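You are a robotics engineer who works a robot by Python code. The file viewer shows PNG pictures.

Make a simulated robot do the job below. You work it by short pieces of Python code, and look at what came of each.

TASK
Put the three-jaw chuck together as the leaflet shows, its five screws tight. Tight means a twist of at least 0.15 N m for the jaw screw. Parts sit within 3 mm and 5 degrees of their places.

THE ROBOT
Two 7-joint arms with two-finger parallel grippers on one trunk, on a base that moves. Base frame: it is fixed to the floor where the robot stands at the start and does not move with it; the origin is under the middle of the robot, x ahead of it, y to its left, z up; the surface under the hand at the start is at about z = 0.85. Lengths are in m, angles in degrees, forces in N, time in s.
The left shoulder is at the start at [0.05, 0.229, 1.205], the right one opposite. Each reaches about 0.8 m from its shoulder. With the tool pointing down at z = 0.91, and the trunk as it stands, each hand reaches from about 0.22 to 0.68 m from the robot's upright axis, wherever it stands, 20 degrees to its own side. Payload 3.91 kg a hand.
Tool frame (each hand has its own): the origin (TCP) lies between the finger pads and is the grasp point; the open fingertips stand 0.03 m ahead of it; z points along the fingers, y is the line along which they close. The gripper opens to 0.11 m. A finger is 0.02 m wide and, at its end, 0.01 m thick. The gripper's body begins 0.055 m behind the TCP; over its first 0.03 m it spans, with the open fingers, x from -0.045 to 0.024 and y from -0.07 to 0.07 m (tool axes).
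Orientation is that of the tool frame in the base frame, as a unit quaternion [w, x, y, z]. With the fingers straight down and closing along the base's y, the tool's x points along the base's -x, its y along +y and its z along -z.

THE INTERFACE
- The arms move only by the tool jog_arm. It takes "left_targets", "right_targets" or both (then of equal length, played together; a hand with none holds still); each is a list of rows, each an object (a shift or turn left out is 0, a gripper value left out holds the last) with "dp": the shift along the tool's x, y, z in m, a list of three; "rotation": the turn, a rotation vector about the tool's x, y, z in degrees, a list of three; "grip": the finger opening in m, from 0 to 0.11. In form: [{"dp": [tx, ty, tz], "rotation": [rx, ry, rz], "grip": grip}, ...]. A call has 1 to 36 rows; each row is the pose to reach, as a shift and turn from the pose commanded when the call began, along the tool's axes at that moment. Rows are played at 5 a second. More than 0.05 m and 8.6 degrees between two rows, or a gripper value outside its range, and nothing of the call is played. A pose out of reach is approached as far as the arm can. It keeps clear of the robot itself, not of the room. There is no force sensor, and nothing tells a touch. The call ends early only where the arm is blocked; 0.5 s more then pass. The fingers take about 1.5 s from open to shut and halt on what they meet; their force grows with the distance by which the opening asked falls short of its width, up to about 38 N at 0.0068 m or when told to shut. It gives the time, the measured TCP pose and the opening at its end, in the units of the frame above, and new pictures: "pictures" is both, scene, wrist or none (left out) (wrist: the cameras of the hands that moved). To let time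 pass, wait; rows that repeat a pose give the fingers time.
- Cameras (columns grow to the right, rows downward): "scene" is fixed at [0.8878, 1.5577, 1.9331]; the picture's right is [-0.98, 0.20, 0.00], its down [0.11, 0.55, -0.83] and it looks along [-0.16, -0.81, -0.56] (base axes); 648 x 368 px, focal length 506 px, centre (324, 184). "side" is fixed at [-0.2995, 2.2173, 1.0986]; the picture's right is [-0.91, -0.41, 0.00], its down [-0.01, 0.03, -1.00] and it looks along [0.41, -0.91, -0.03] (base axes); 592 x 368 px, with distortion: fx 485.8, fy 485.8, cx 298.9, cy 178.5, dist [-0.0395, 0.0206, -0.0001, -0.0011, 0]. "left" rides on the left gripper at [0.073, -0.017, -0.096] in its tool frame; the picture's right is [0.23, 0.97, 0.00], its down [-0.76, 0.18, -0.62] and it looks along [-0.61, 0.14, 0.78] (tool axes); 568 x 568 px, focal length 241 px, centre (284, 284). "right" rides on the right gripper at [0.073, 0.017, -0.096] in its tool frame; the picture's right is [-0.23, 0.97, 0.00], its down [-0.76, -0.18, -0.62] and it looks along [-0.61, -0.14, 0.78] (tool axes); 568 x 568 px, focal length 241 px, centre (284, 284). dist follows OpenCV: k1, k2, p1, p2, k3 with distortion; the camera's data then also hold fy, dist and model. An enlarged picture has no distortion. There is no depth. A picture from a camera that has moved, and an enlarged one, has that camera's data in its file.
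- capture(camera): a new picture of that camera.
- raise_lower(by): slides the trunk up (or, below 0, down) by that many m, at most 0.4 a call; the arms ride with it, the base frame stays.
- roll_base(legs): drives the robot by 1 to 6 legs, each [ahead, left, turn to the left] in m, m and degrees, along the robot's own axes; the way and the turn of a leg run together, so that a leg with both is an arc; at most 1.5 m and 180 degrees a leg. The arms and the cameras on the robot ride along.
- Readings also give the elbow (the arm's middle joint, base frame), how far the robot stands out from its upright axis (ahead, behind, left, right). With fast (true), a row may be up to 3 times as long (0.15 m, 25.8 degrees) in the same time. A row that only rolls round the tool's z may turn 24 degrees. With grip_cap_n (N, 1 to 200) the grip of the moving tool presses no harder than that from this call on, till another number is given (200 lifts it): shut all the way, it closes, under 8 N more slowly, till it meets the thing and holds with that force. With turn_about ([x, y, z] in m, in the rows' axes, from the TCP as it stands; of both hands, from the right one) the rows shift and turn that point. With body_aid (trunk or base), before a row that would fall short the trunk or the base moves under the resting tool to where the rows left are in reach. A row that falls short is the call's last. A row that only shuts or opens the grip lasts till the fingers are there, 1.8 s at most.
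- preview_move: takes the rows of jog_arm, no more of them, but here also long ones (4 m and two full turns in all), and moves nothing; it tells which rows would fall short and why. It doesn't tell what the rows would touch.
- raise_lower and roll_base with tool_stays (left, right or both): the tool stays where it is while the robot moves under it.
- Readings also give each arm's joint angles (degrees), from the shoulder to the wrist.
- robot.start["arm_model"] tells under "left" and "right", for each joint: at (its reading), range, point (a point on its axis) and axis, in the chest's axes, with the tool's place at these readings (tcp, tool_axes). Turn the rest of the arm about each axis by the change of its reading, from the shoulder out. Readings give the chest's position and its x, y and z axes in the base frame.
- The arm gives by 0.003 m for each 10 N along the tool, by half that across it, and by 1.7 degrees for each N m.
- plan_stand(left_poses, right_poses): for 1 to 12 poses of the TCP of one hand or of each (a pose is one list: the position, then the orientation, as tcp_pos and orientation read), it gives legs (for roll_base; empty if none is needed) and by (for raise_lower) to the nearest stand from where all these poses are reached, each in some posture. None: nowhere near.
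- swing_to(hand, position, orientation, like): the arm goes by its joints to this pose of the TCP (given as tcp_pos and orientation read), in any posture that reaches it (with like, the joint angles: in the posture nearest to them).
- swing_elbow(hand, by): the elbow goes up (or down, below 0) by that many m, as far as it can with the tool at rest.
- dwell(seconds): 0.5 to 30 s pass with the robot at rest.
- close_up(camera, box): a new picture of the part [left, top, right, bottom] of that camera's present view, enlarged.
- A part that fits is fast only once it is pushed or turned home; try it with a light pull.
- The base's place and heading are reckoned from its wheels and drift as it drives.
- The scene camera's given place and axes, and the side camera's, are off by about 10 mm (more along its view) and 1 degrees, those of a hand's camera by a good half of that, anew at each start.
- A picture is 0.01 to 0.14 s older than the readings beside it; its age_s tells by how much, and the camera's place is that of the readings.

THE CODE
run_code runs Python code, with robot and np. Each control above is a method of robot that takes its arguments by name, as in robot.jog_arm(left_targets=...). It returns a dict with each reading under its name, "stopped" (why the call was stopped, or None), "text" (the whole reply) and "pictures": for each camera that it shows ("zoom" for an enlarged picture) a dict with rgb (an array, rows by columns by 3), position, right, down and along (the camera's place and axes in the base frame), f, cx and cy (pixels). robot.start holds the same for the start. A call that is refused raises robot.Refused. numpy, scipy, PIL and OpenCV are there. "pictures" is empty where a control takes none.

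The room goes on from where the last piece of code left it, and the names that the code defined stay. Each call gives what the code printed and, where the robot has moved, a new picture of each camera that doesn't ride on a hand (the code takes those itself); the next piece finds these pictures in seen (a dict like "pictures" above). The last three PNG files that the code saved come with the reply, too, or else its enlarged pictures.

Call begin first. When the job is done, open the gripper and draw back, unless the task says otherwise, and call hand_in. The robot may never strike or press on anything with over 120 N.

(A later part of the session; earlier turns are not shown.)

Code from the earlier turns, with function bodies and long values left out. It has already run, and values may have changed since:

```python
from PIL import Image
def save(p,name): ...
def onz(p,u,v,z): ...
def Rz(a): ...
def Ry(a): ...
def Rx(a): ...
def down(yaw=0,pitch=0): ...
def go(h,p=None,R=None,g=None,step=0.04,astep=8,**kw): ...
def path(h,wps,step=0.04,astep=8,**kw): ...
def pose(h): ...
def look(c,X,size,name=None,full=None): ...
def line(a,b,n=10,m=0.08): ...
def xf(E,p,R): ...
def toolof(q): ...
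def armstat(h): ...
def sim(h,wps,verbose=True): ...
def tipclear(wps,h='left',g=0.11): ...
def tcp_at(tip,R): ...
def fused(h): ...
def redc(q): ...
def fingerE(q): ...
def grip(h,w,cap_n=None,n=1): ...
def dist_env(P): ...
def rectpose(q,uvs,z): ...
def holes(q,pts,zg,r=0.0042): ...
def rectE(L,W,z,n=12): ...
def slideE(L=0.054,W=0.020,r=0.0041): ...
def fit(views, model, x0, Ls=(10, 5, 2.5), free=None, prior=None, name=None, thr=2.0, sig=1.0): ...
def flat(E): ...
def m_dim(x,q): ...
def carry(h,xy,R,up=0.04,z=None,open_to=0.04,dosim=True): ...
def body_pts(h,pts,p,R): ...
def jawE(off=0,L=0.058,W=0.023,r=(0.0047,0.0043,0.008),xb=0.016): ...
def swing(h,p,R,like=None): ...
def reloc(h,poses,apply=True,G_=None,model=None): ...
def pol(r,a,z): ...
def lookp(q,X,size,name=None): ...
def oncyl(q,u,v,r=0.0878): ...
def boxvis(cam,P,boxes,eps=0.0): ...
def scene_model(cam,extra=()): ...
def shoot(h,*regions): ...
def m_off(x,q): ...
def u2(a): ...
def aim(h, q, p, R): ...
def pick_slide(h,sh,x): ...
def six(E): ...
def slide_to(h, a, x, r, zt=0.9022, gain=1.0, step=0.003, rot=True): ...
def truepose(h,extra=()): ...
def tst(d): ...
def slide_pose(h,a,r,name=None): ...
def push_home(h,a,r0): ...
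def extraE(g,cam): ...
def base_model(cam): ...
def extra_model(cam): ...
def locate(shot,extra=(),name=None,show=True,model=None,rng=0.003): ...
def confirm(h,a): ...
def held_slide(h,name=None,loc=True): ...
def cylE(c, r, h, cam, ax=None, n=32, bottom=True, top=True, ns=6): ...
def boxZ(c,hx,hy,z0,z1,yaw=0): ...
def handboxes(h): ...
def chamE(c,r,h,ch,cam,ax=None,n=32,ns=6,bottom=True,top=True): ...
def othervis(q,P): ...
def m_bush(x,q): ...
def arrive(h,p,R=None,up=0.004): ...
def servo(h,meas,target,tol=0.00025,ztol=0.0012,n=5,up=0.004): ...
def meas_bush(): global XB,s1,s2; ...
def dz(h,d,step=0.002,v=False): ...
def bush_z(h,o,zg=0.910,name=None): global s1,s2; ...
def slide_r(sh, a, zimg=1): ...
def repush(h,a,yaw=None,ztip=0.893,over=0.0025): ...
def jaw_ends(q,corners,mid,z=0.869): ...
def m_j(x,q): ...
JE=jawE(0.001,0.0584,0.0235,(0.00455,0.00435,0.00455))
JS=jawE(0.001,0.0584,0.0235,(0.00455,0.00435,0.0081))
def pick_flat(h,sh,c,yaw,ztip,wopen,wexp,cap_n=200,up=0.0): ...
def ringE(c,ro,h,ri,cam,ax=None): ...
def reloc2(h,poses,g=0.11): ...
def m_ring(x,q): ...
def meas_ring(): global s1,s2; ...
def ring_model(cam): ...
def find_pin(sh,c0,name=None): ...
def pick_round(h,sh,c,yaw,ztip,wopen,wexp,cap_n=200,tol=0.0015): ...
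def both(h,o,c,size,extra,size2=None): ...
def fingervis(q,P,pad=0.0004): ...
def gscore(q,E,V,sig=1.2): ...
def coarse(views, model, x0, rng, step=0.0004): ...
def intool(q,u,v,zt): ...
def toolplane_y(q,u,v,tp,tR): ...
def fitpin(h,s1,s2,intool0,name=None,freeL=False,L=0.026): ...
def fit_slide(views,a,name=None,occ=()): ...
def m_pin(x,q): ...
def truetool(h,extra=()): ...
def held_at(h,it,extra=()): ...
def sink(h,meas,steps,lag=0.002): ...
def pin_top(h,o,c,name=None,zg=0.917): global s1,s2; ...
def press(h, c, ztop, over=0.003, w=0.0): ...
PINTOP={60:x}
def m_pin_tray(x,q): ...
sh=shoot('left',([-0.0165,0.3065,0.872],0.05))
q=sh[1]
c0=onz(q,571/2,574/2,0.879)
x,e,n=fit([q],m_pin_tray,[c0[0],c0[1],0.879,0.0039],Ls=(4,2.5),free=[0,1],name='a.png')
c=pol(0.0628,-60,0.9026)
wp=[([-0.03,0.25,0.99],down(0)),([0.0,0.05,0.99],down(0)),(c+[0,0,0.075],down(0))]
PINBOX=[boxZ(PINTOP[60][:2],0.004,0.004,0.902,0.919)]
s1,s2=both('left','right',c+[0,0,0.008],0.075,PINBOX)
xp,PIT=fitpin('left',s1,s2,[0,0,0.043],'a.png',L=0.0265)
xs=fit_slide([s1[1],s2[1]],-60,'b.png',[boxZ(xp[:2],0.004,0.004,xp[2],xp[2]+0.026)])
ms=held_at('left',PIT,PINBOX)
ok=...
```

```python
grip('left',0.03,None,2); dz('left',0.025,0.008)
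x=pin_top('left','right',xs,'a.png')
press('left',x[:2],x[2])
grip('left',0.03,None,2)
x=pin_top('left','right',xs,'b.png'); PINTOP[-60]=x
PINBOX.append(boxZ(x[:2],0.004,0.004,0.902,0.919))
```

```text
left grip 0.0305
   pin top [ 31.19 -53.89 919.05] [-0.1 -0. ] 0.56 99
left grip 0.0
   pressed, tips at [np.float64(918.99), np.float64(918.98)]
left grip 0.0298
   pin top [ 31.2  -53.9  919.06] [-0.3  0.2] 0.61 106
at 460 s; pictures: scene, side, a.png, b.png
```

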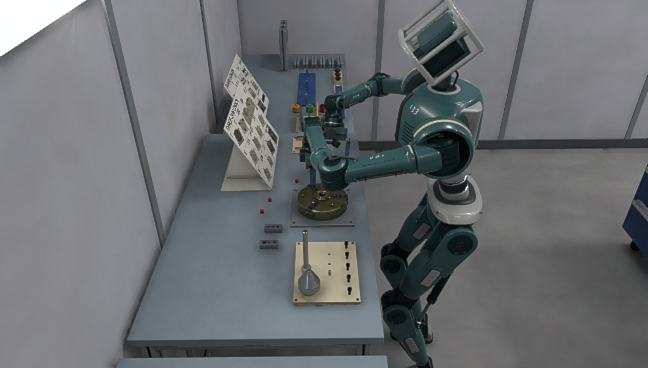

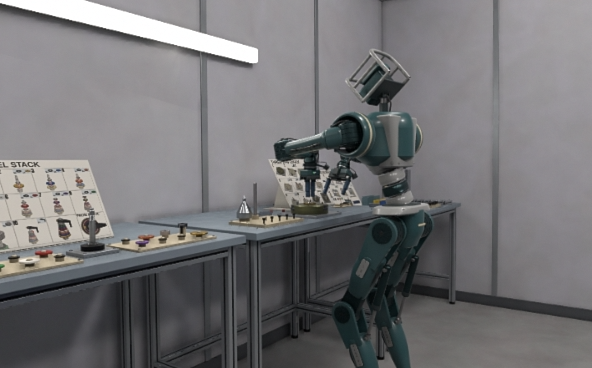

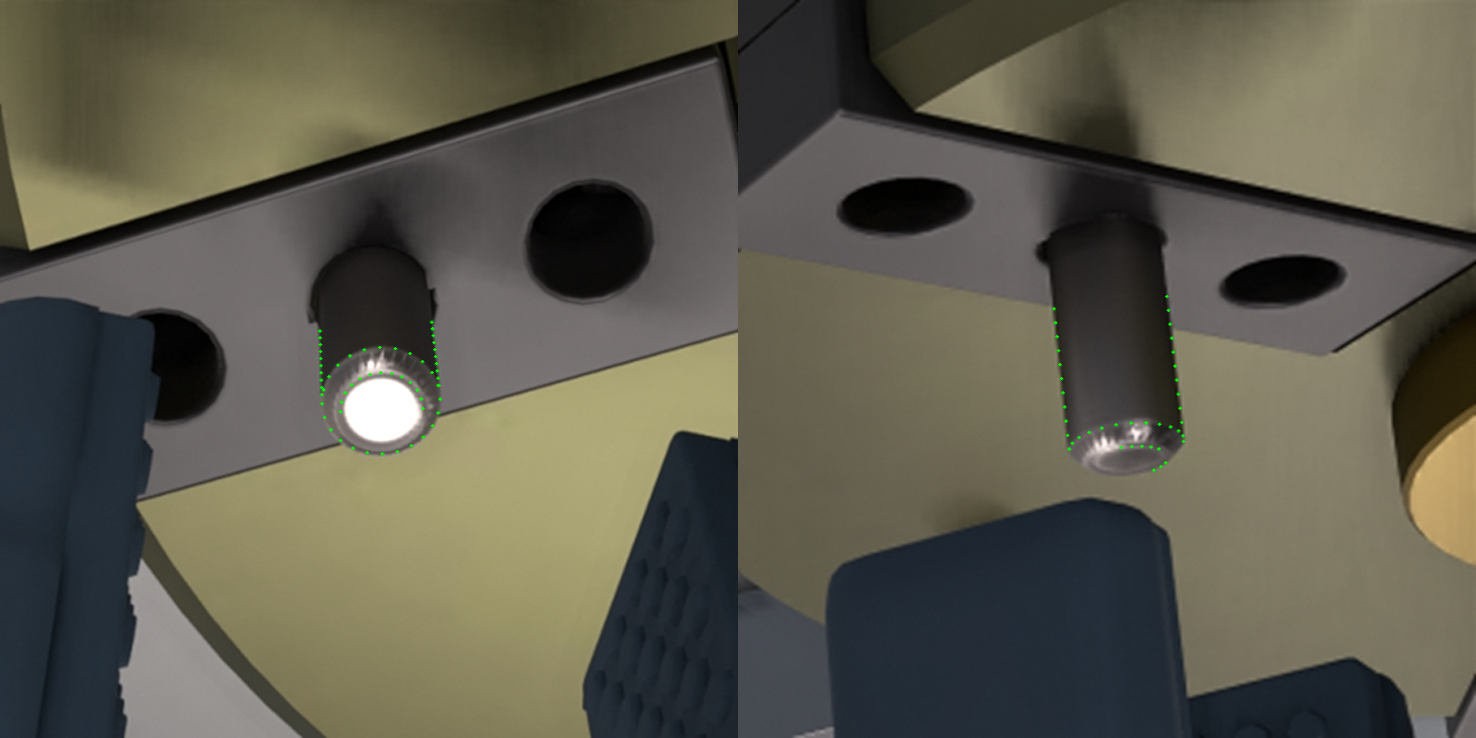

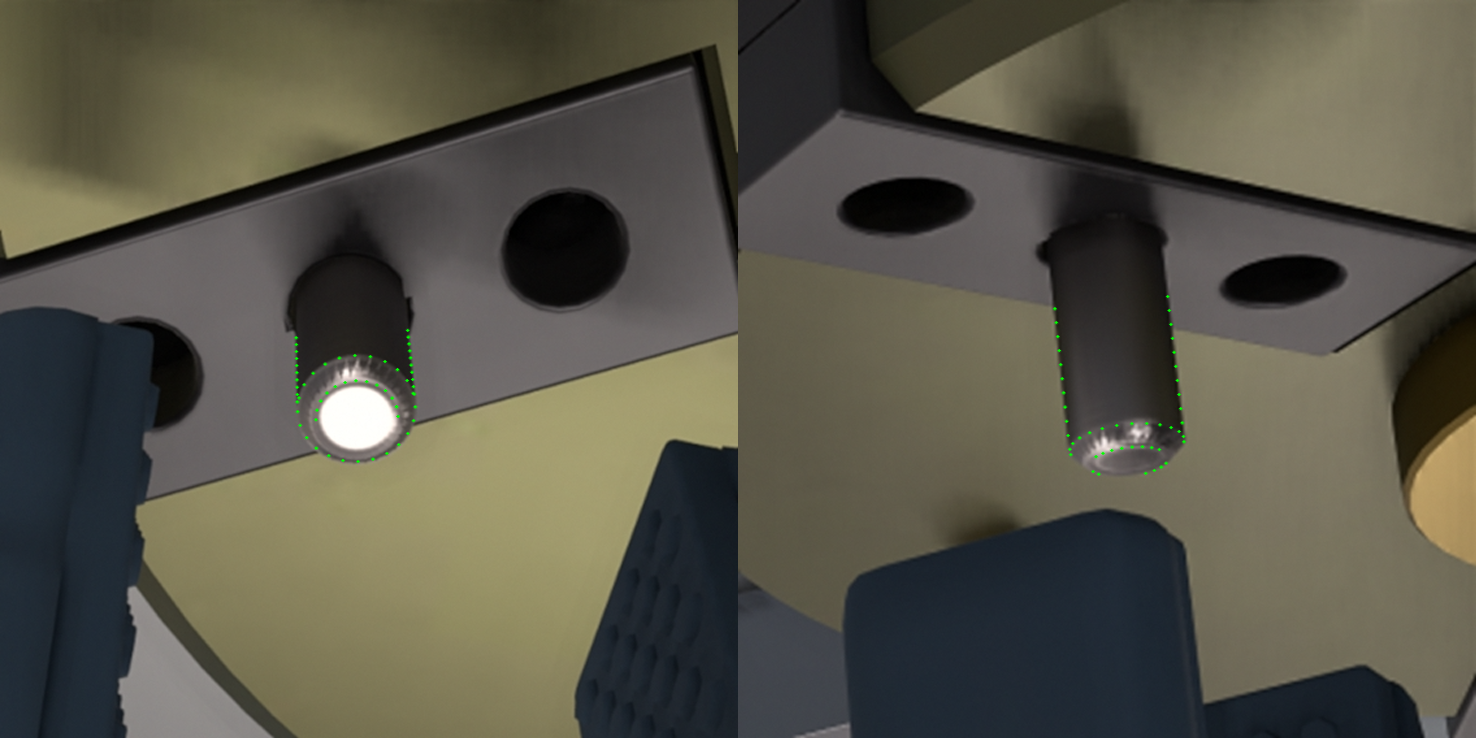

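```python
dz('left',0.05,0.02)
wp=[([-0.02,0.07,1.01],down(0),0.024),([-0.04,0.2,1.01],down(0)),([-0.035,0.351,1.0],down(0)),([-0.021,0.351,0.925],down(0))]
print(sim('left',wp)); path('left',wp,step=0.03)
sh=shoot('left',([-0.0198,0.351,0.872],0.05))
x0=coarse([sh[1]],m_pin_tray,[-0.0198,0.351,0.879,0.0039],(.004,.004,0),0.0003)
x,e,n=fit([sh[1]],m_pin_tray,x0,Ls=(4,2.5),free=[0,1],name='a.png'); print(x,e,n)
b=look('side',[0,0.35,0.95],0.3,'b.png')
```

```text
worst (0.0204814904140119, 'body', 'rod', array([-0.021,  0.351,  0.925])) end j [  70.   82.  -87.  116. -100.   76. -141.] elbow [-0.2585  0.52    1.1888]
(0.0204814904140119, 'body', 'rod', array([-0.021,  0.351,  0.925]))
left t 465.8 p [-0.0218  0.3503  0.9249] err mm [-0.8 -0.7 -0.1] rot [ 0.1  0.  -0.1] g 0.024 j [65.8, 82.2, -82.9, 115.6, -100.5, 76.3, -140.9]
[-0.0199  0.3497  0.879   0.0039] 0.4474449657258762 42
at 466 s; pictures: scene, side, a.png, b.png
```

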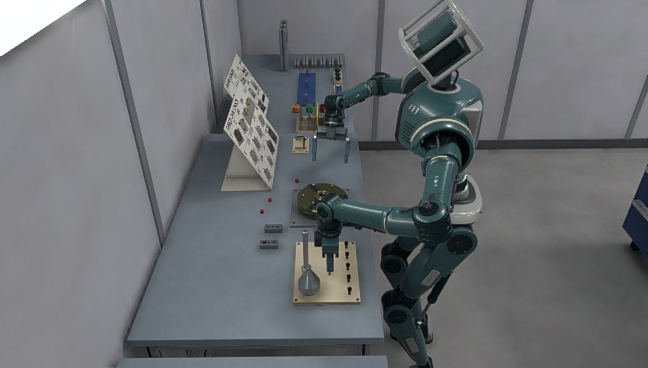

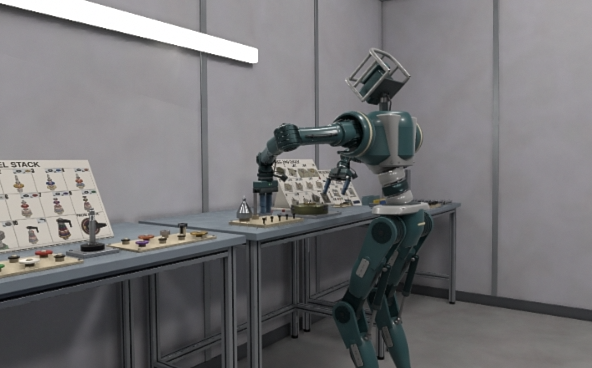

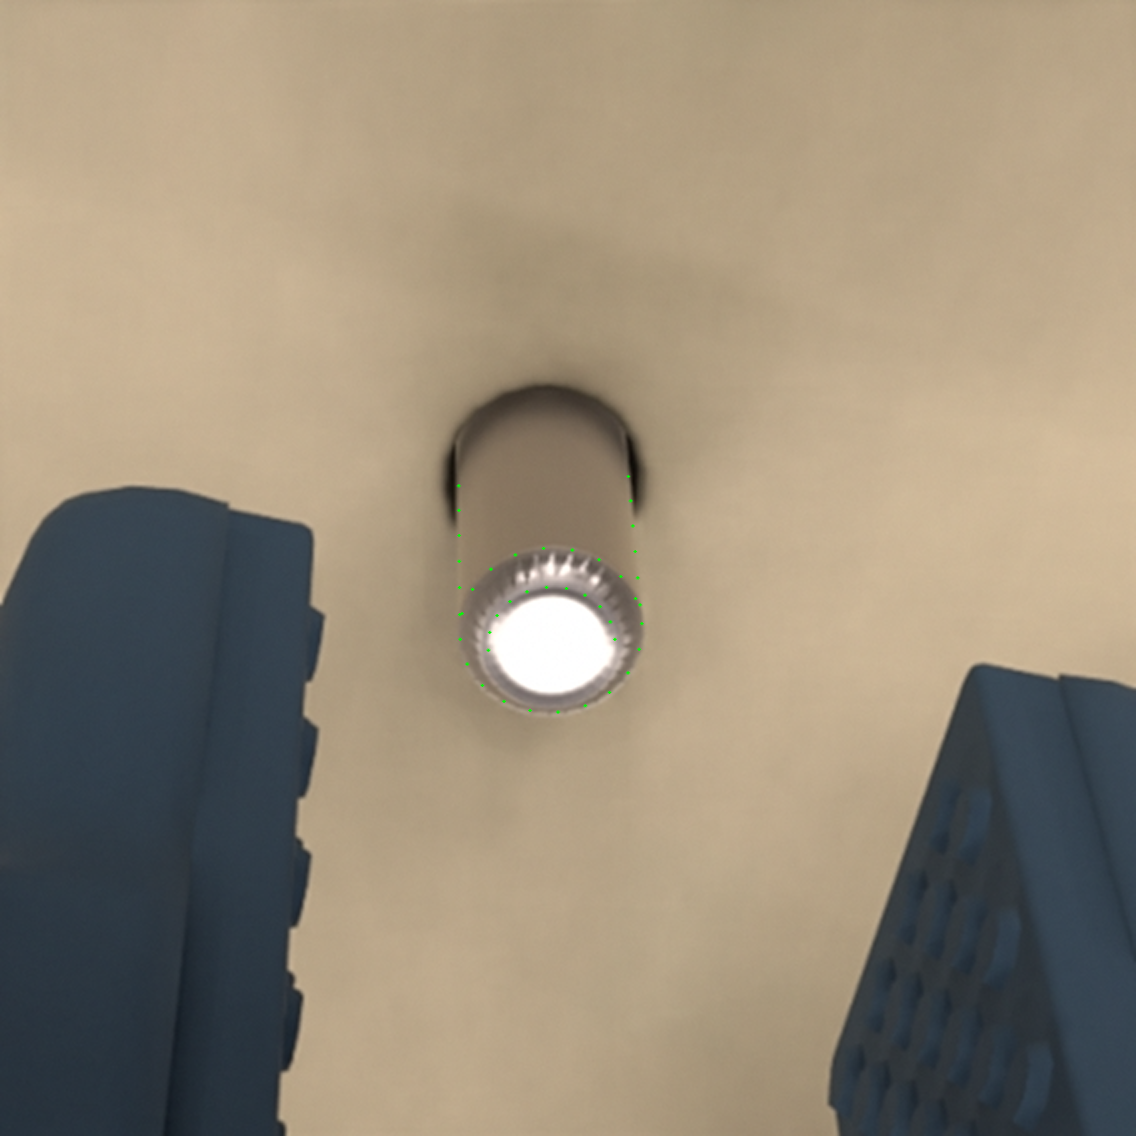

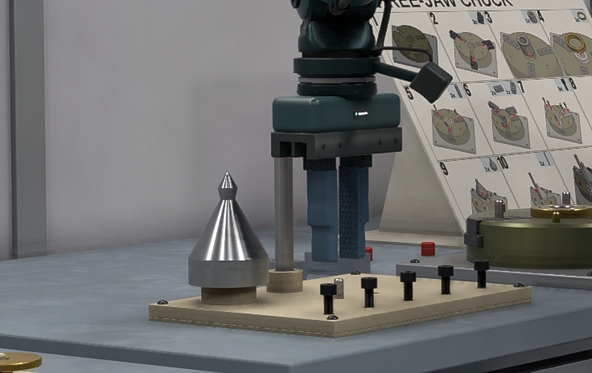

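```python
pick_round('left',sh,x[:2],0,0.865,0.024,0.0065)
dz('left',0.016,0.004); dz('left',0.05,0.02)
go('right',pol(0.165,-105,0.968),down(80,30),verbose=False)
c=pol(0.0628,180,0.9026)
wp=[([-0.045,0.3,0.99],down(0)),([-0.06,0.05,0.99],down(0)),(c+[0,0,0.075],down(0))]
print(sim('left',wp)); path('left',wp,step=0.03); go('left',c+[0,0,0.052],step=0.01)
s1,s2=both('left','right',c+[0,0,0.008],0.075,PINBOX)
xp,PIT=fitpin('left',s1,s2,[0,0,0.043],'a.png',L=0.0265)
xs=fit_slide([s1[1],s2[1]],180,'b.png',[boxZ(xp[:2],0.004,0.004,xp[2],xp[2]+0.026)])
```

```text
left grip 0.0065
worst (0.035461749391024984, 'body', 'rod', array([-0.028,  0.333,  0.971])) end j [  74.   23.  -83.  116. -103.   97.  -84.] elbow [-0.0506  0.2986  1.135 ]
(0.035461749391024984, 'body', 'rod', array([-0.028,  0.333,  0.971]))
left t 474.5 p [-0.0629 -0.0011  0.9747] err mm [-0.1 -1.1 -2.9] rot [ 0.1 -0.1 -0.1] g 0.0065 j [75.6, 23.1, -85.3, 115.9, -102.3, 94.9, -83.5]
left t 475.5 p [-0.0649 -0.0011  0.9535] err mm [-2.1 -1.1 -1.1] rot [ 0.1  0.  -0.1] g 0.0065 j [73.7, 23.2, -87.3, 115.2, -105.1, 93.0, -84.0]
   pin [-64.41   0.13 911.09] [0.6 0.8] 26.5 0.29 34 in tool [ 0.88  0.04 41.63]
   slide [ 62.37  -0.52 902.55] 0.12 0.7 110
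at 475 s; pictures: scene, side, a.png, b.png
```

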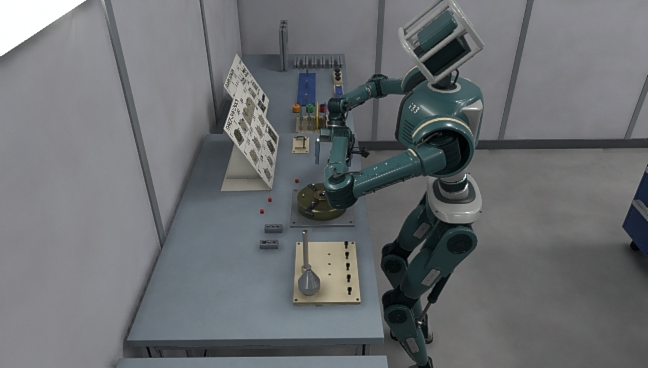

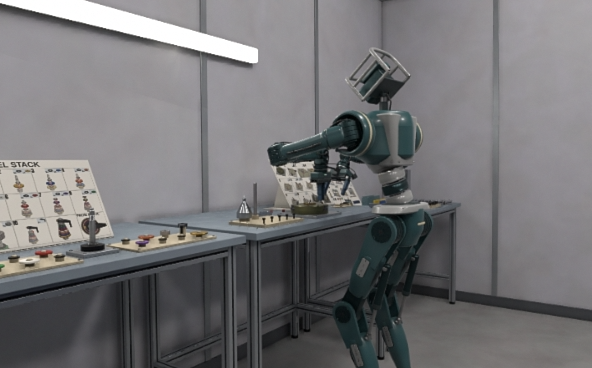

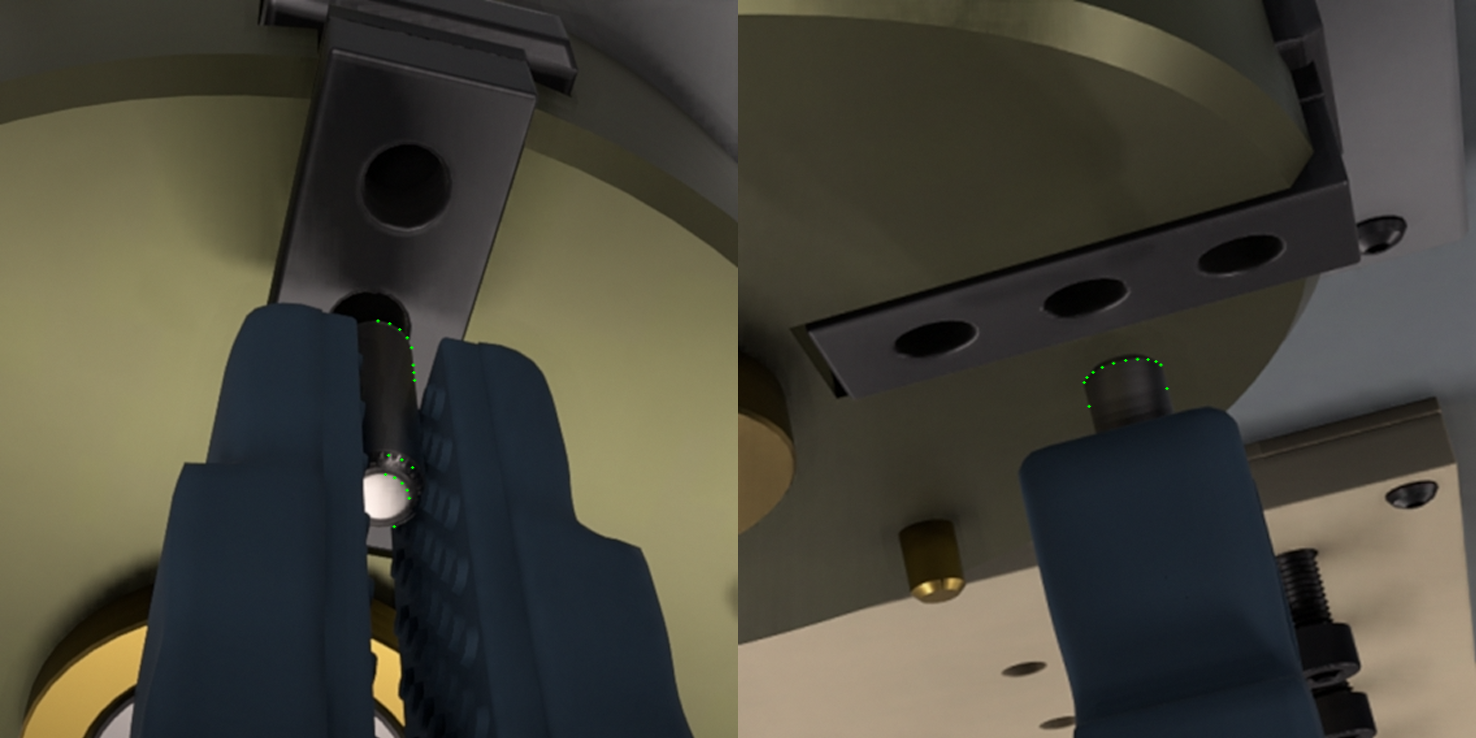

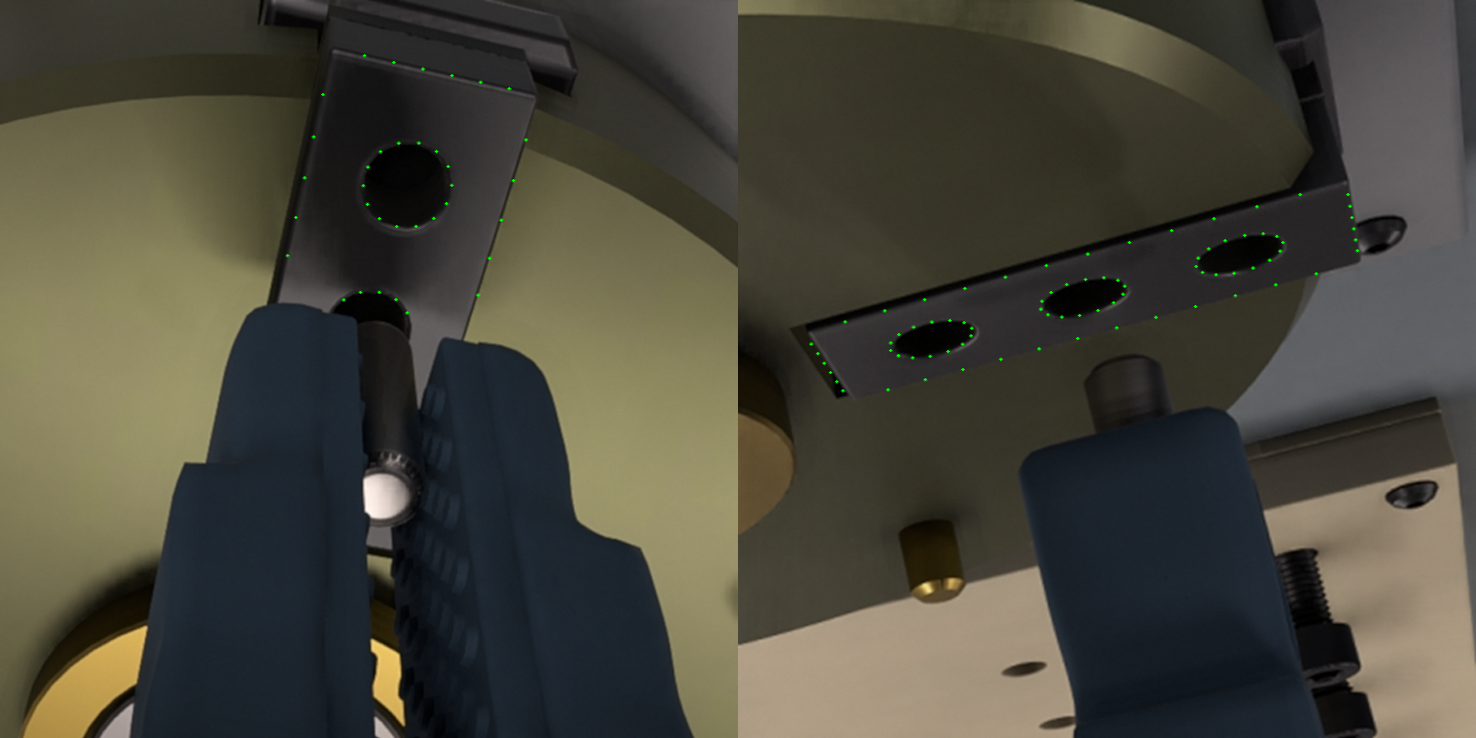

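```python
ms=held_at('left',PIT,PINBOX)
ok=servo('left',ms,[xs[0],xs[1],0.9055],tol=0.0005,n=7); print(ok)
if ok:
    ok=sink('left',ms,[0.004,0.004,0.003]); print(ok)
if ok:
    grip('left',0.03,None,2); dz('left',0.025,0.008)
    x=pin_top('left','right',xs,'a.png')
    press('left',x[:2],x[2])
    grip('left',0.03,None,2)
    x=pin_top('left','right',xs,'b.png'); PINTOP[180]=x
    PINBOX.append(boxZ(x[:2],0.004,0.004,0.902,0.919))
```

```text
off mm [-2.02 -0.4   5.63]
   off mm [ 0.2  -0.26  0.49]
True
   at [-61.92   0.15 902.25] lag 0.26
   at [-62.46   0.06 897.93] lag -0.05
   at [-62.48   0.5  895.46] lag 0.47
True
left grip 0.0306
   pin top [-62.57   0.34 919.  ] [0.3 0. ] 0.38 107
left grip 0.0
   pressed, tips at [np.float64(919.02), np.float64(919.0)]
left grip 0.0298
   pin top [-62.55   0.34 918.94] [-0.1  0.3] 0.36 102
at 486 s; pictures: scene, side, a.png, b.png
```

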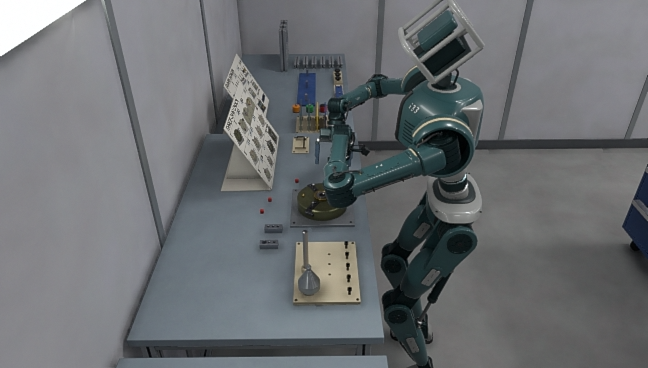

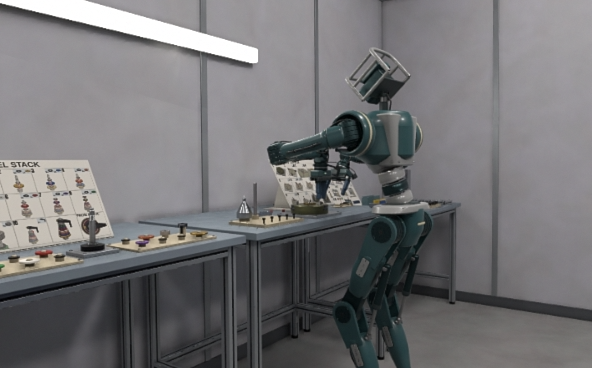

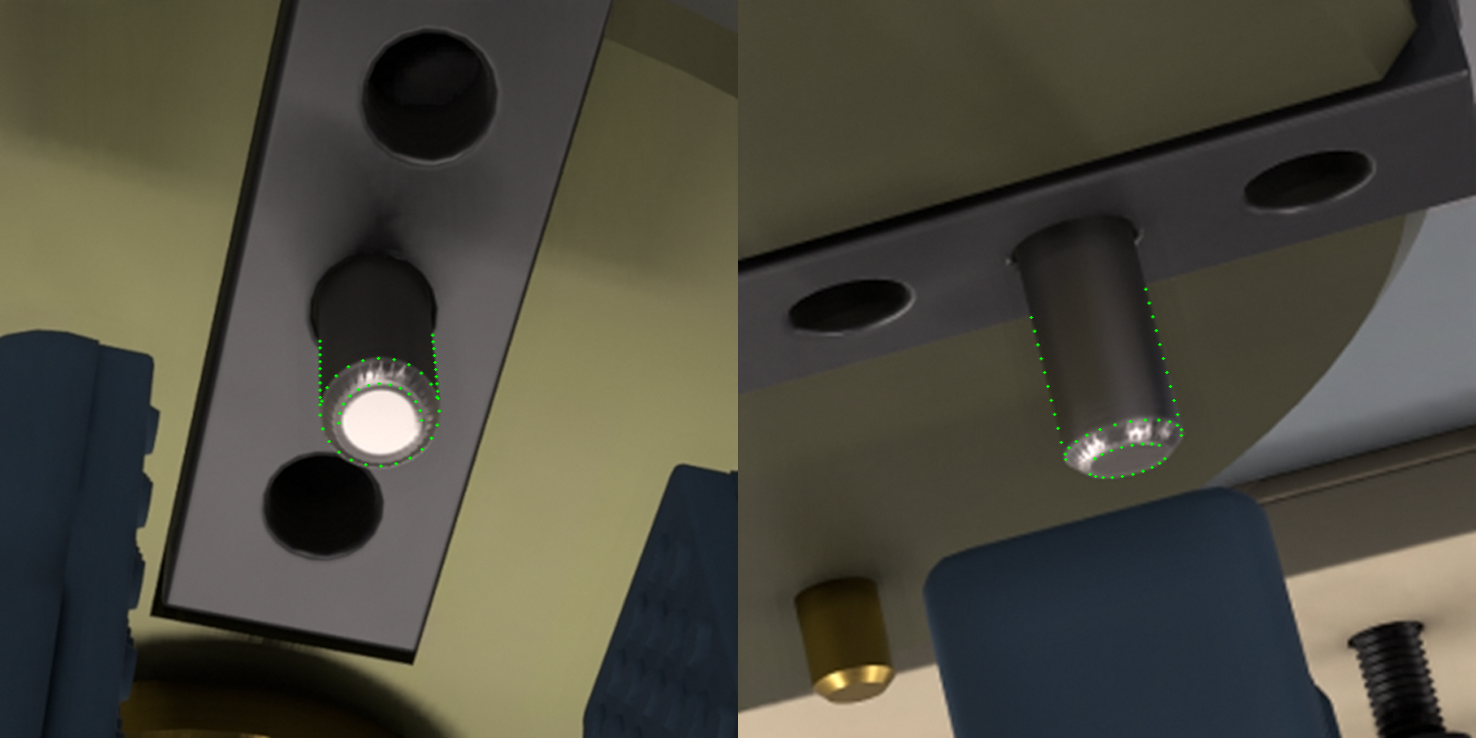

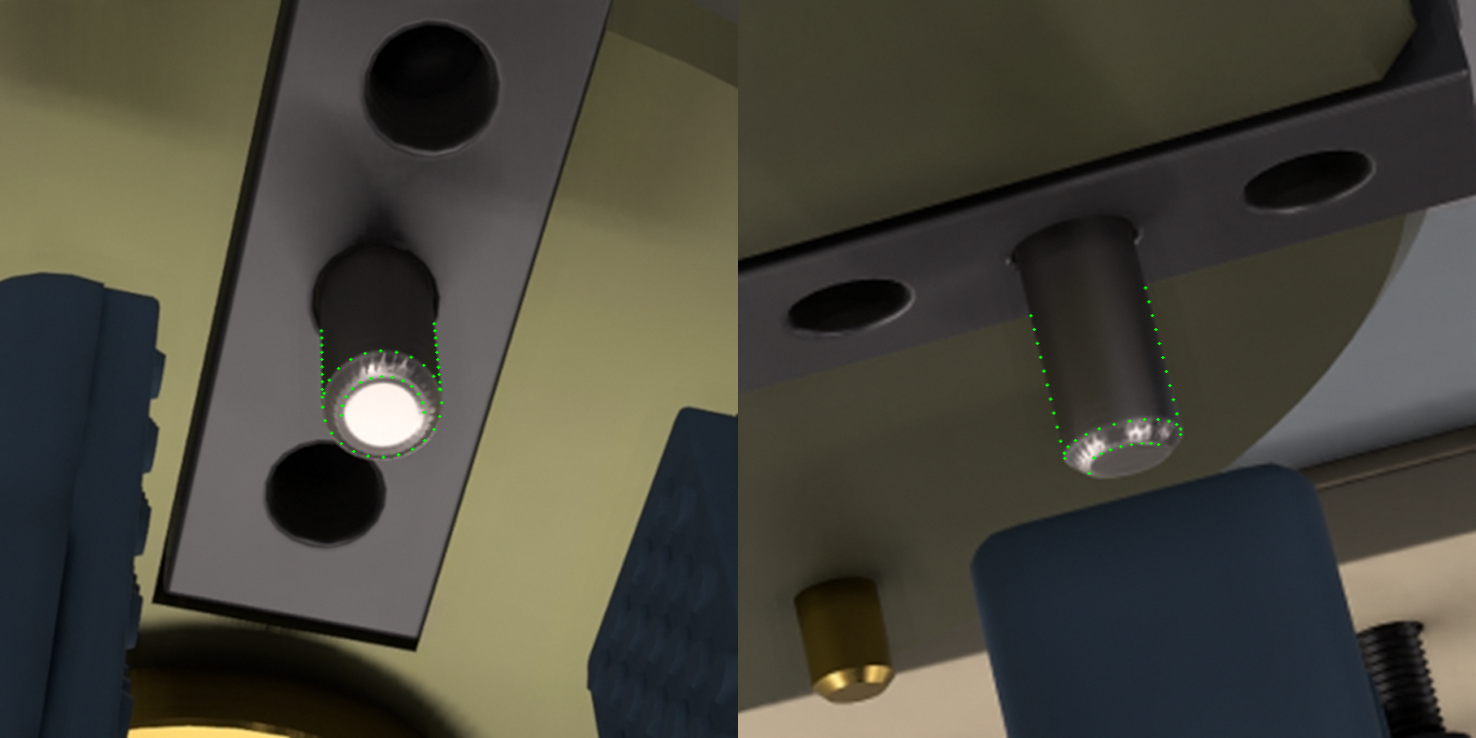

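```python
print(JE.shape,JE[:,:3].min(0),JE[:,:3].max(0),JS[:,:3].min(0),JS[:,:3].max(0))
dz('left',0.04,0.02)
wp=[([0.0,0.08,1.0],down(0),0.045),([0.174,0.16,1.0],down(0)),([0.176,0.206,0.935],down(0))]
print(sim('left',wp)); path('left',wp,step=0.03)
sh=shoot('left',([0.174,0.206,0.865],0.1)); save(sh[1],'a.png'); save(sh[0],'b.png')
```

```text
(78, 6) [-0.0282 -0.0118  0.    ] [0.0302 0.0118 0.    ] [-0.0282 -0.0118  0.    ] [0.0302 0.0118 0.    ]
worst (0.0799760146907762, 'fore', 'rod', array([0.176, 0.206, 0.935])) end j [  76.   37.  -82.   70. -100.   85. -143.] elbow [-0.0747  0.3695  1.1538]
(0.0799760146907762, 'fore', 'rod', array([0.176, 0.206, 0.935]))
left t 490.5 p [0.1745 0.2056 0.9327] err mm [-1.5 -0.4 -2.3] rot [-0.1 -0.1 -0.1] g 0.045 j [75.4, 37.1, -82.0, 69.8, -100.5, 85.1, -143.1]
at 490 s; pictures: scene, side, a.png, b.png
```

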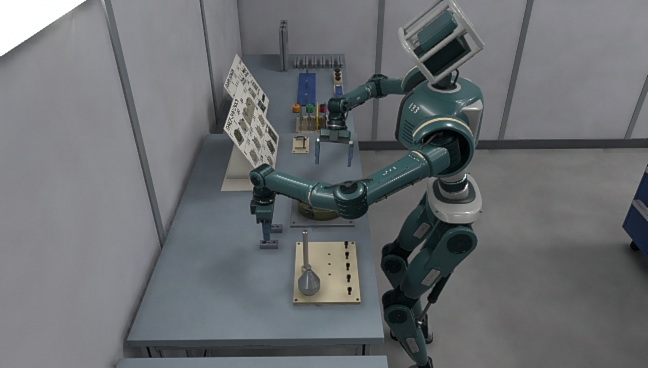

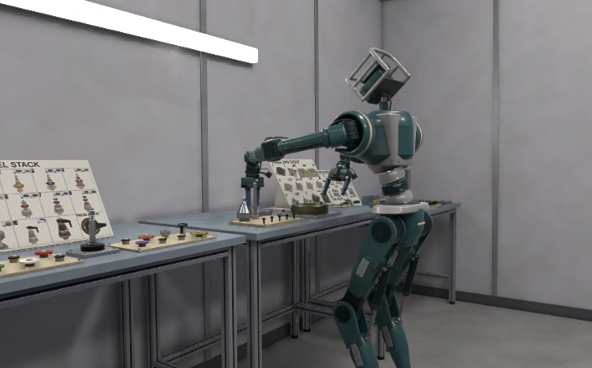

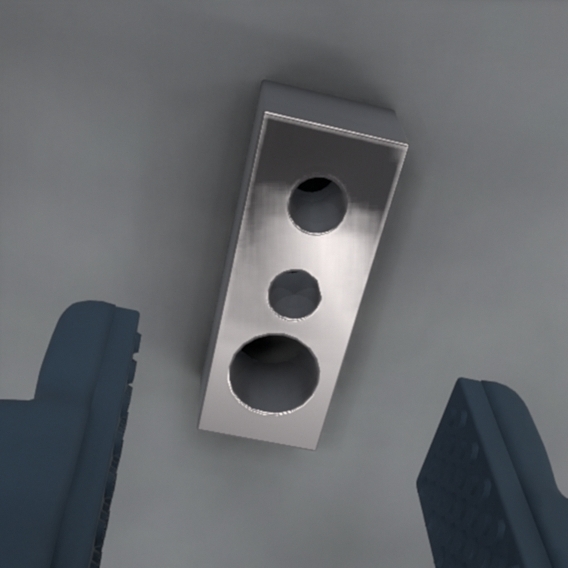

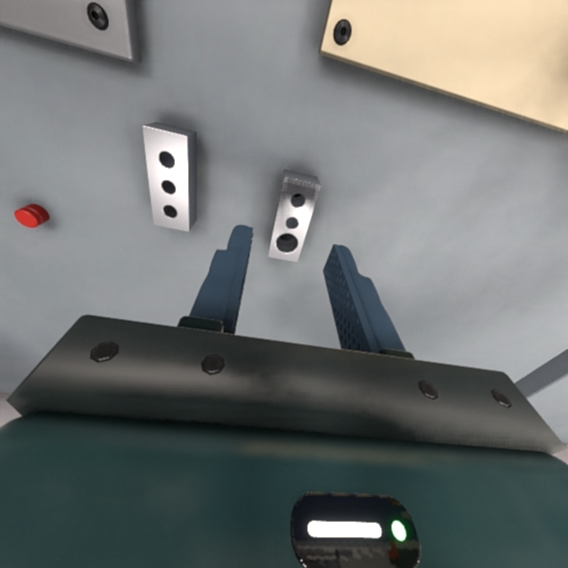

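```python
q=sh[1]; c0=onz(q,294,294,0.8685); d=onz(q,274,374,0.8685)-onz(q,318,204,0.8685); ya=np.degrees(np.arctan2(d[1],d[0])); print(c0,ya)
x,e,n=fit([q],flat(JS),np.r_[c0,ya],Ls=(6,3),free=[0,1,3],name='a.png'); print(x,e,n)
pick_flat('left',sh,x[:2],x[3],0.855,0.045,0.0234)
YAJ=x[3]
dz('left',0.01,0.005); dz('left',0.08,0.03)
c=PINTOP[180][:3]
wp=[([0.05,0.1,1.0],down(0)),([c[0],c[1],0.99],down(0))]
print(sim('left',wp)); path('left',wp,step=0.03); go('left',[c[0],c[1],0.919+0.008+0.0055+0.0305],down(0),step=0.01)
s1,s2=both('left','right',c+[0,0,0.008],0.11,PINBOX+[boxZ(c,0.032,0.013,0.925,0.948)])
Image.fromarray(np.hstack([s1[1]['rgb'],s2[1]['rgb']])).save('b.png')
```

```text
[0.1735 0.2072 0.8685] 0.28792381223574753
[0.1738 0.2075 0.8685 0.467 ] 0.8922766003993856 78
left grip 0.0235
worst (0.10432458724478313, 'elbow', 'rod', array([-0.063,  0.   ,  0.99 ])) end j [  77.   23.  -84.  117. -100.   96.  -83.] elbow [-0.0463  0.299   1.1497]
(0.10432458724478313, 'elbow', 'rod', array([-0.063,  0.   ,  0.99 ]))
left t 498.7 p [-0.0626 -0.0006  0.9885] err mm [-0.  -0.9 -1.5] rot [ 0.  -0.1 -0.2] g 0.0235 j [76.5, 22.7, -83.4, 116.2, -100.8, 96.7, -83.3]
left t 499.7 p [-0.0629 -0.0003  0.96  ] err mm [-0.3 -0.7 -3. ] rot [ 0.  -0.1 -0.2] g 0.0235 j [73.9, 22.9, -86.1, 115.4, -104.6, 94.2, -84.0]
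at 500 s; pictures: scene, side, a.png, b.png
```

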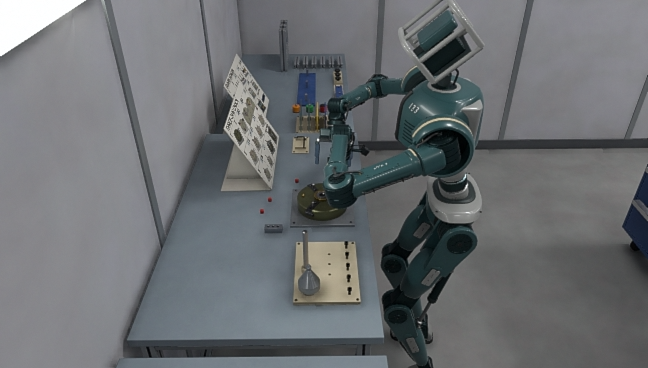

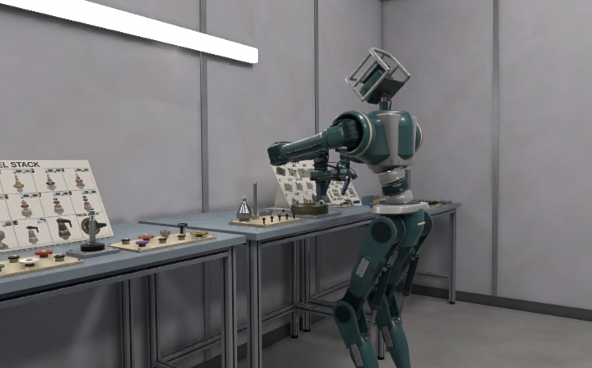

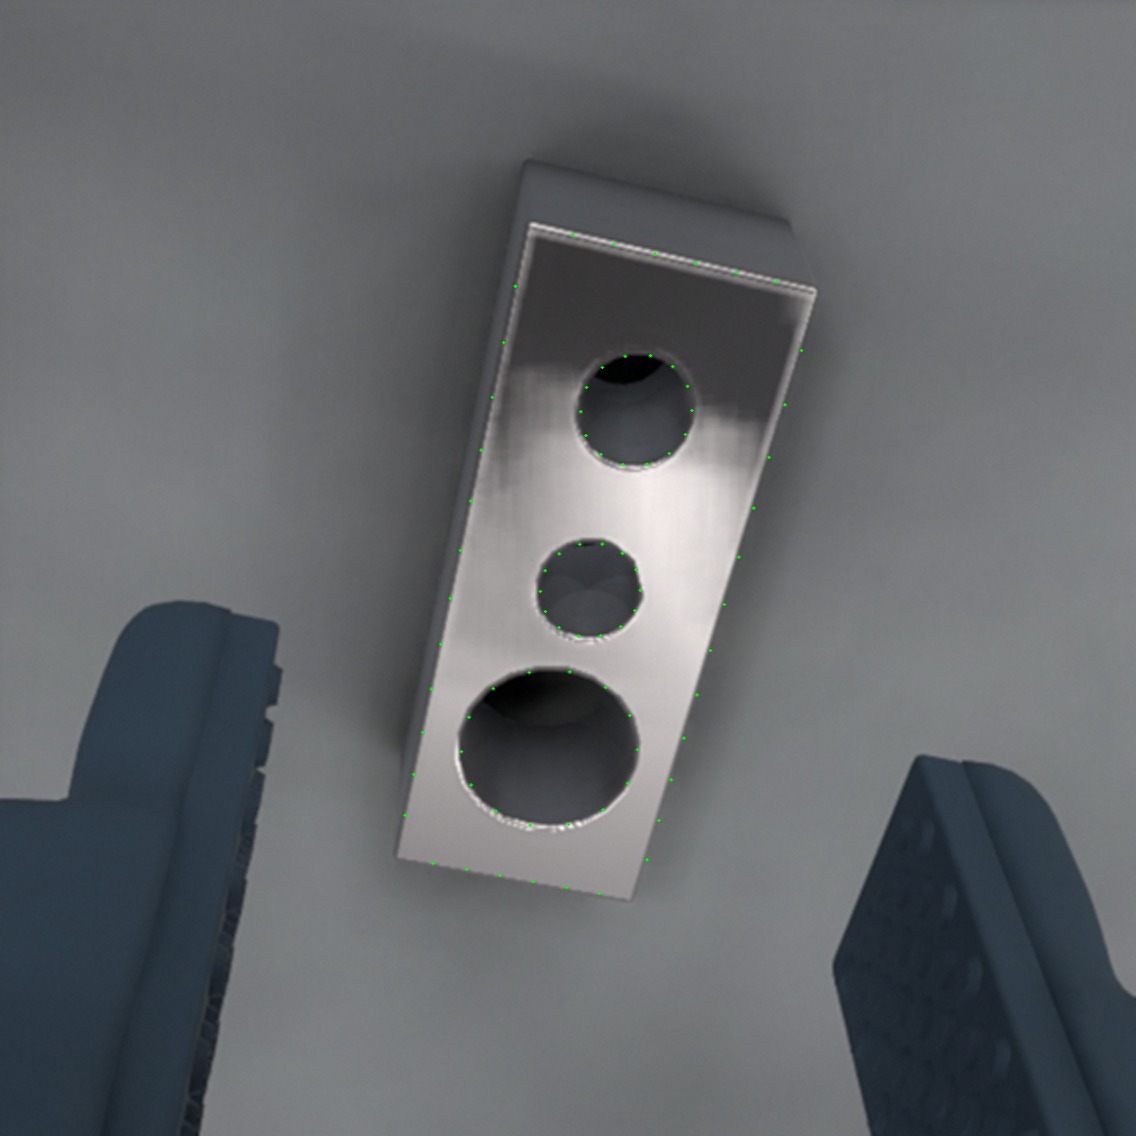

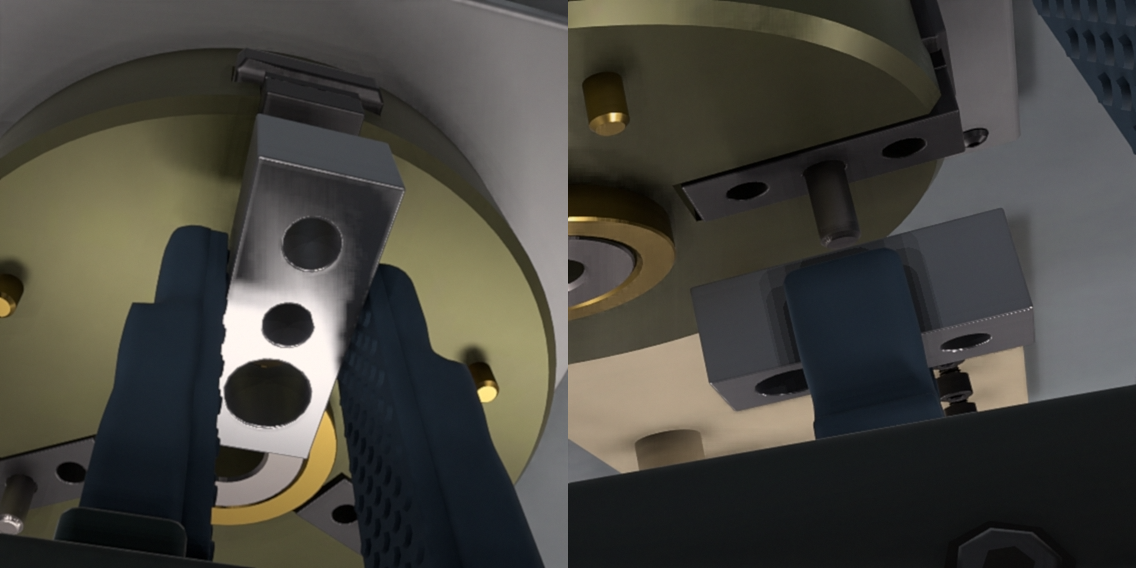

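```python
def jawbox(E0,x,cam,H):
    R=Rz(x[3])@Ry(x[4])@Rx(x[5]); cl=R.T@(cam-x[:3]); x0,x1,w=-0.0282,0.0302,0.0117
    Es=[E0]; V=[np.ones(len(E0),bool)]
    fv={'x0':cl[0]<x0-0.004,'x1':cl[0]>x1+0.004,'y0':cl[1]<-w-0.004,'y1':cl[1]>w+0.004}
    for k,a,b,n in(('x0',[x0,-w,-H],[x0,w,-H],8),('x1',[x1,-w,-H],[x1,w,-H],8),('y0',[x0,-w,-H],[x1,-w,-H],16),('y1',[x0,w,-H],[x1,w,-H],16)):
        Es.append(line(np.array(a),np.array(b),n)); V.append(np.full(n,fv[k]))
    for kx,xx in(('x0',x0),('x1',x1)):
        for ky,yy in(('y0',-w),('y1',w)):
            Es.append(line(np.array([xx,yy,0]),np.array([xx,yy,-H]),6)); V.append(np.full(6,fv[kx] or fv[ky]))
    return xf(np.vstack(Es),x[:3],R),np.concatenate(V)
JH=0.019
def m_jaw(E0,occ=()):
    def m(x,q):
        E,V=jawbox(E0,x,q['position'],x[6]); return E,V&othervis(q,E[:,:3])&(boxvis(q['position'],E[:,:3],list(occ)) if len(occ) else True)
    return m
def fitjaw(h,s1,s2,E0,yaw,it0=(0,0,0.017),name=None,freeH=False):
    tp,tR=toolof(s1[0]); m=m_jaw(E0); x0=coarse([s1[1],s2[1]],m,np.r_[tp+tR@np.array(it0),yaw,0,0,JH],(.002,.001,.002))
    x,e,n=fit([s1[1],s2[1]],m,x0,Ls=(6,3),free=list(range(6))+([6] if freeH else []),prior=np.array([.002,.002,.002,2,2,2,.002]),name=name,sig=1.2)
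    R=Rz(x[3])@Ry(x[4])@Rx(x[5]); it=tR.T@(x[:3]+R@[0,0,-x[6]]-tp)
    print('   jaw top',np.round(x[:3]*1000,2),np.round(x[3:6],2),'H',round(x[6]*1000,2),round(e,2),n,'bottom in tool',np.round(it*1000,2)); return x,it,tR.T@R
xj,JIT,JR=fitjaw('left',s1,s2,JS,0,name='a.png',freeH=True)
```

```text
jaw top [-63.8   -0.56 944.25] [-0.1  -0.11 -0.18] H 19.62 0.43 160 bottom in tool [ 1.45 -0.04 35.6 ]
at 500 s; pictures: a.png
```

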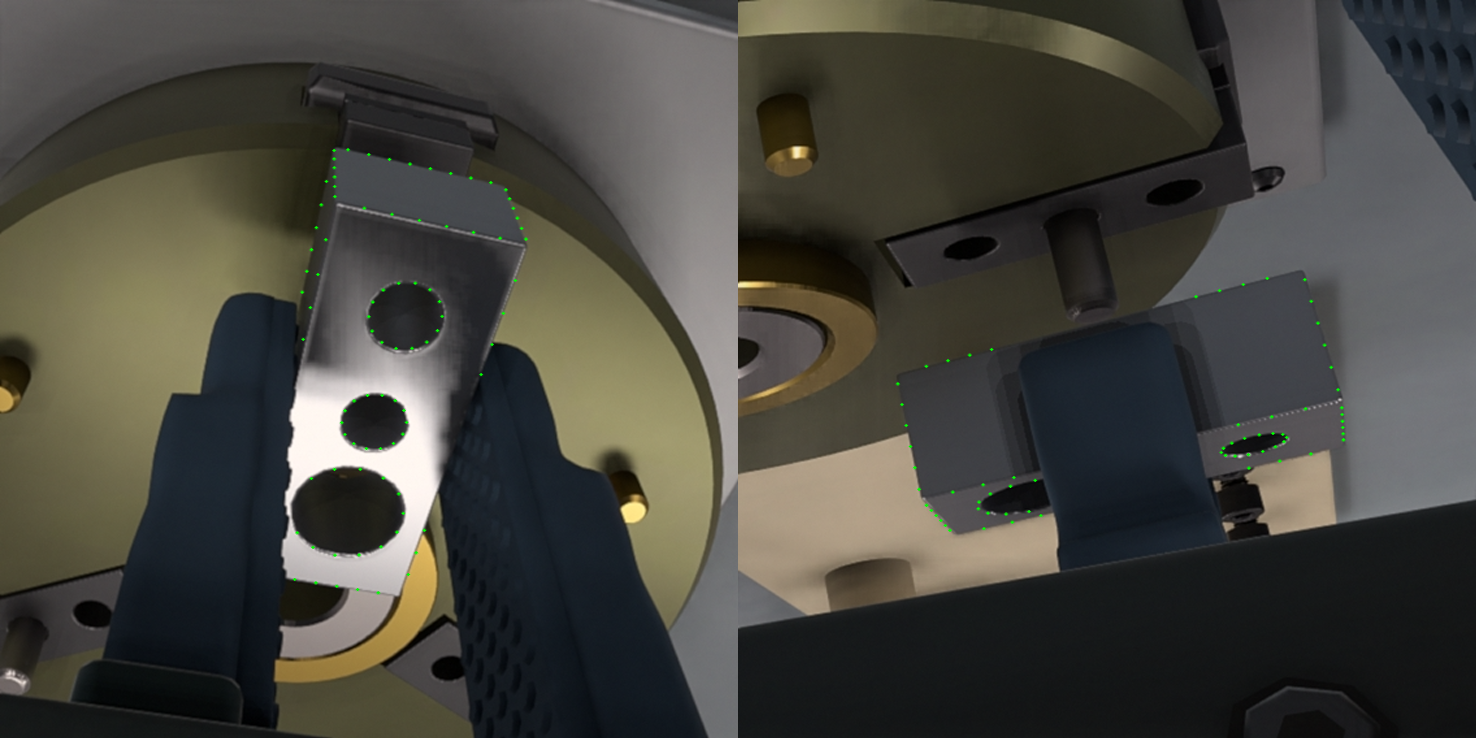

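```python
JH=0.0196
jb=lambda: [boxZ(pose('left')[0],0.032,0.013,pose('left')[0][2]-0.037,pose('left')[0][2]-0.015)]
def held_jaw(h,it,yaw):
    def m():
        p=pose(h)[0]; tp,tR=truetool(h,PINBOX+[boxZ(p,0.033,0.013,p[2]-0.037,p[2]-0.015,yaw)]); return tp+tR@np.array(it)
    return m
ms=held_jaw('left',JIT,0)
ok=servo('left',ms,[c[0]+0.0001,c[1],0.9220],tol=0.0005,n=7); print(ok)
if ok:
    ok=sink('left',ms,[0.004,0.004,0.005,0.004]); print(ok)
a=look('right',c,0.11,'a.png')
```

```text
off mm [-1.31 -0.95  2.65]
   off mm [-0.06  0.16  1.47]
   off mm [ 0.07  0.05 -0.08]
True
   at [-62.29   0.37 918.15] lag 0.24
   at [-62.98   0.45 913.66] lag -0.25
   at [-62.98   0.61 908.25] lag -0.67
   at [-62.9    0.71 905.07] lag 0.15
True
at 505 s; pictures: scene, side, a.png
```

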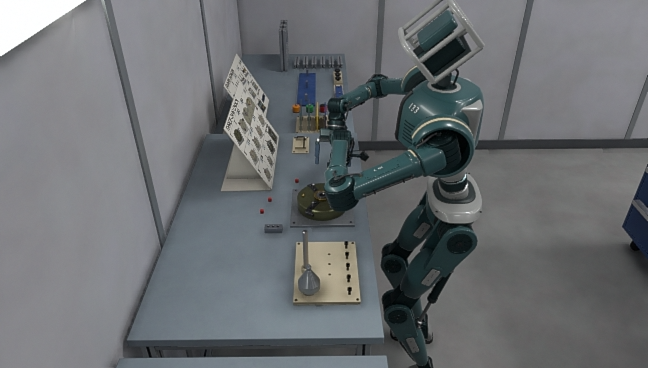

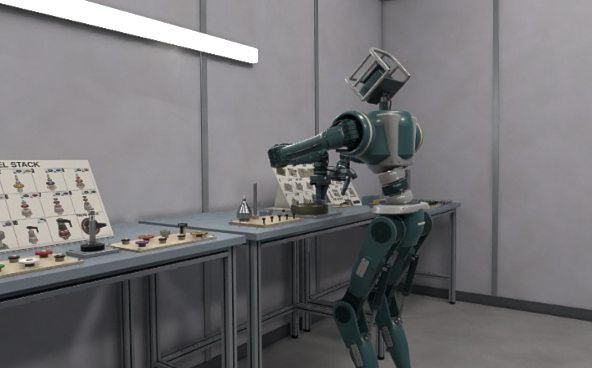

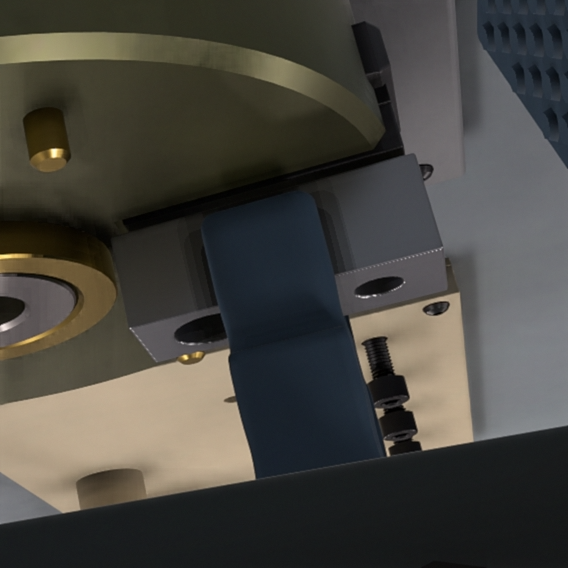

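```python
sink('left',ms,[0.003,0.002],lag=0.004)
dz('left',0.002); grip('left',0.045,None,2); dz('left',0.03,0.008)
def seat_jaw(h,o,a,E0,name=None,extra=()):
    c=pol(0.0627,a,0.9222); s1,s2=both(h,o,c-[0,0,0.008],0.11,PINBOX+list(extra)+[boxZ(pol(0.0617,a,0),0.030,0.012,0.902,0.9225,a)])
    m=m_jaw(E0); x0=coarse([s1[1],s2[1]],m,np.r_[c,a+180,0,0,JH],(.002,.002,.0016))
    x,e,n=fit([s1[1],s2[1]],m,x0,Ls=(6,3),free=list(range(6)),prior=np.array([.002,.002,.002,2,2,2,.002]),name=name,sig=1.2)
    print('   jaw',a,'r,t,z',np.round(Rz(-a)@x[:3]*1000,2),np.round(x[3:6]-[a+180,0,0],2),round(e,2),n); return x
JAW={}; JAW[180]=seat_jaw('left','right',180,JS,'a.png')
```

```text
at [-62.68   0.6  903.  ] lag 0.94
   at [-62.69   0.57 902.98] lag 2.92
left grip 0.0448
   jaw 180 r,t,z [ 62.76  -0.58 922.59] [-0.1   0.   -0.35] 0.52 223
at 509 s; pictures: scene, side, a.png
```

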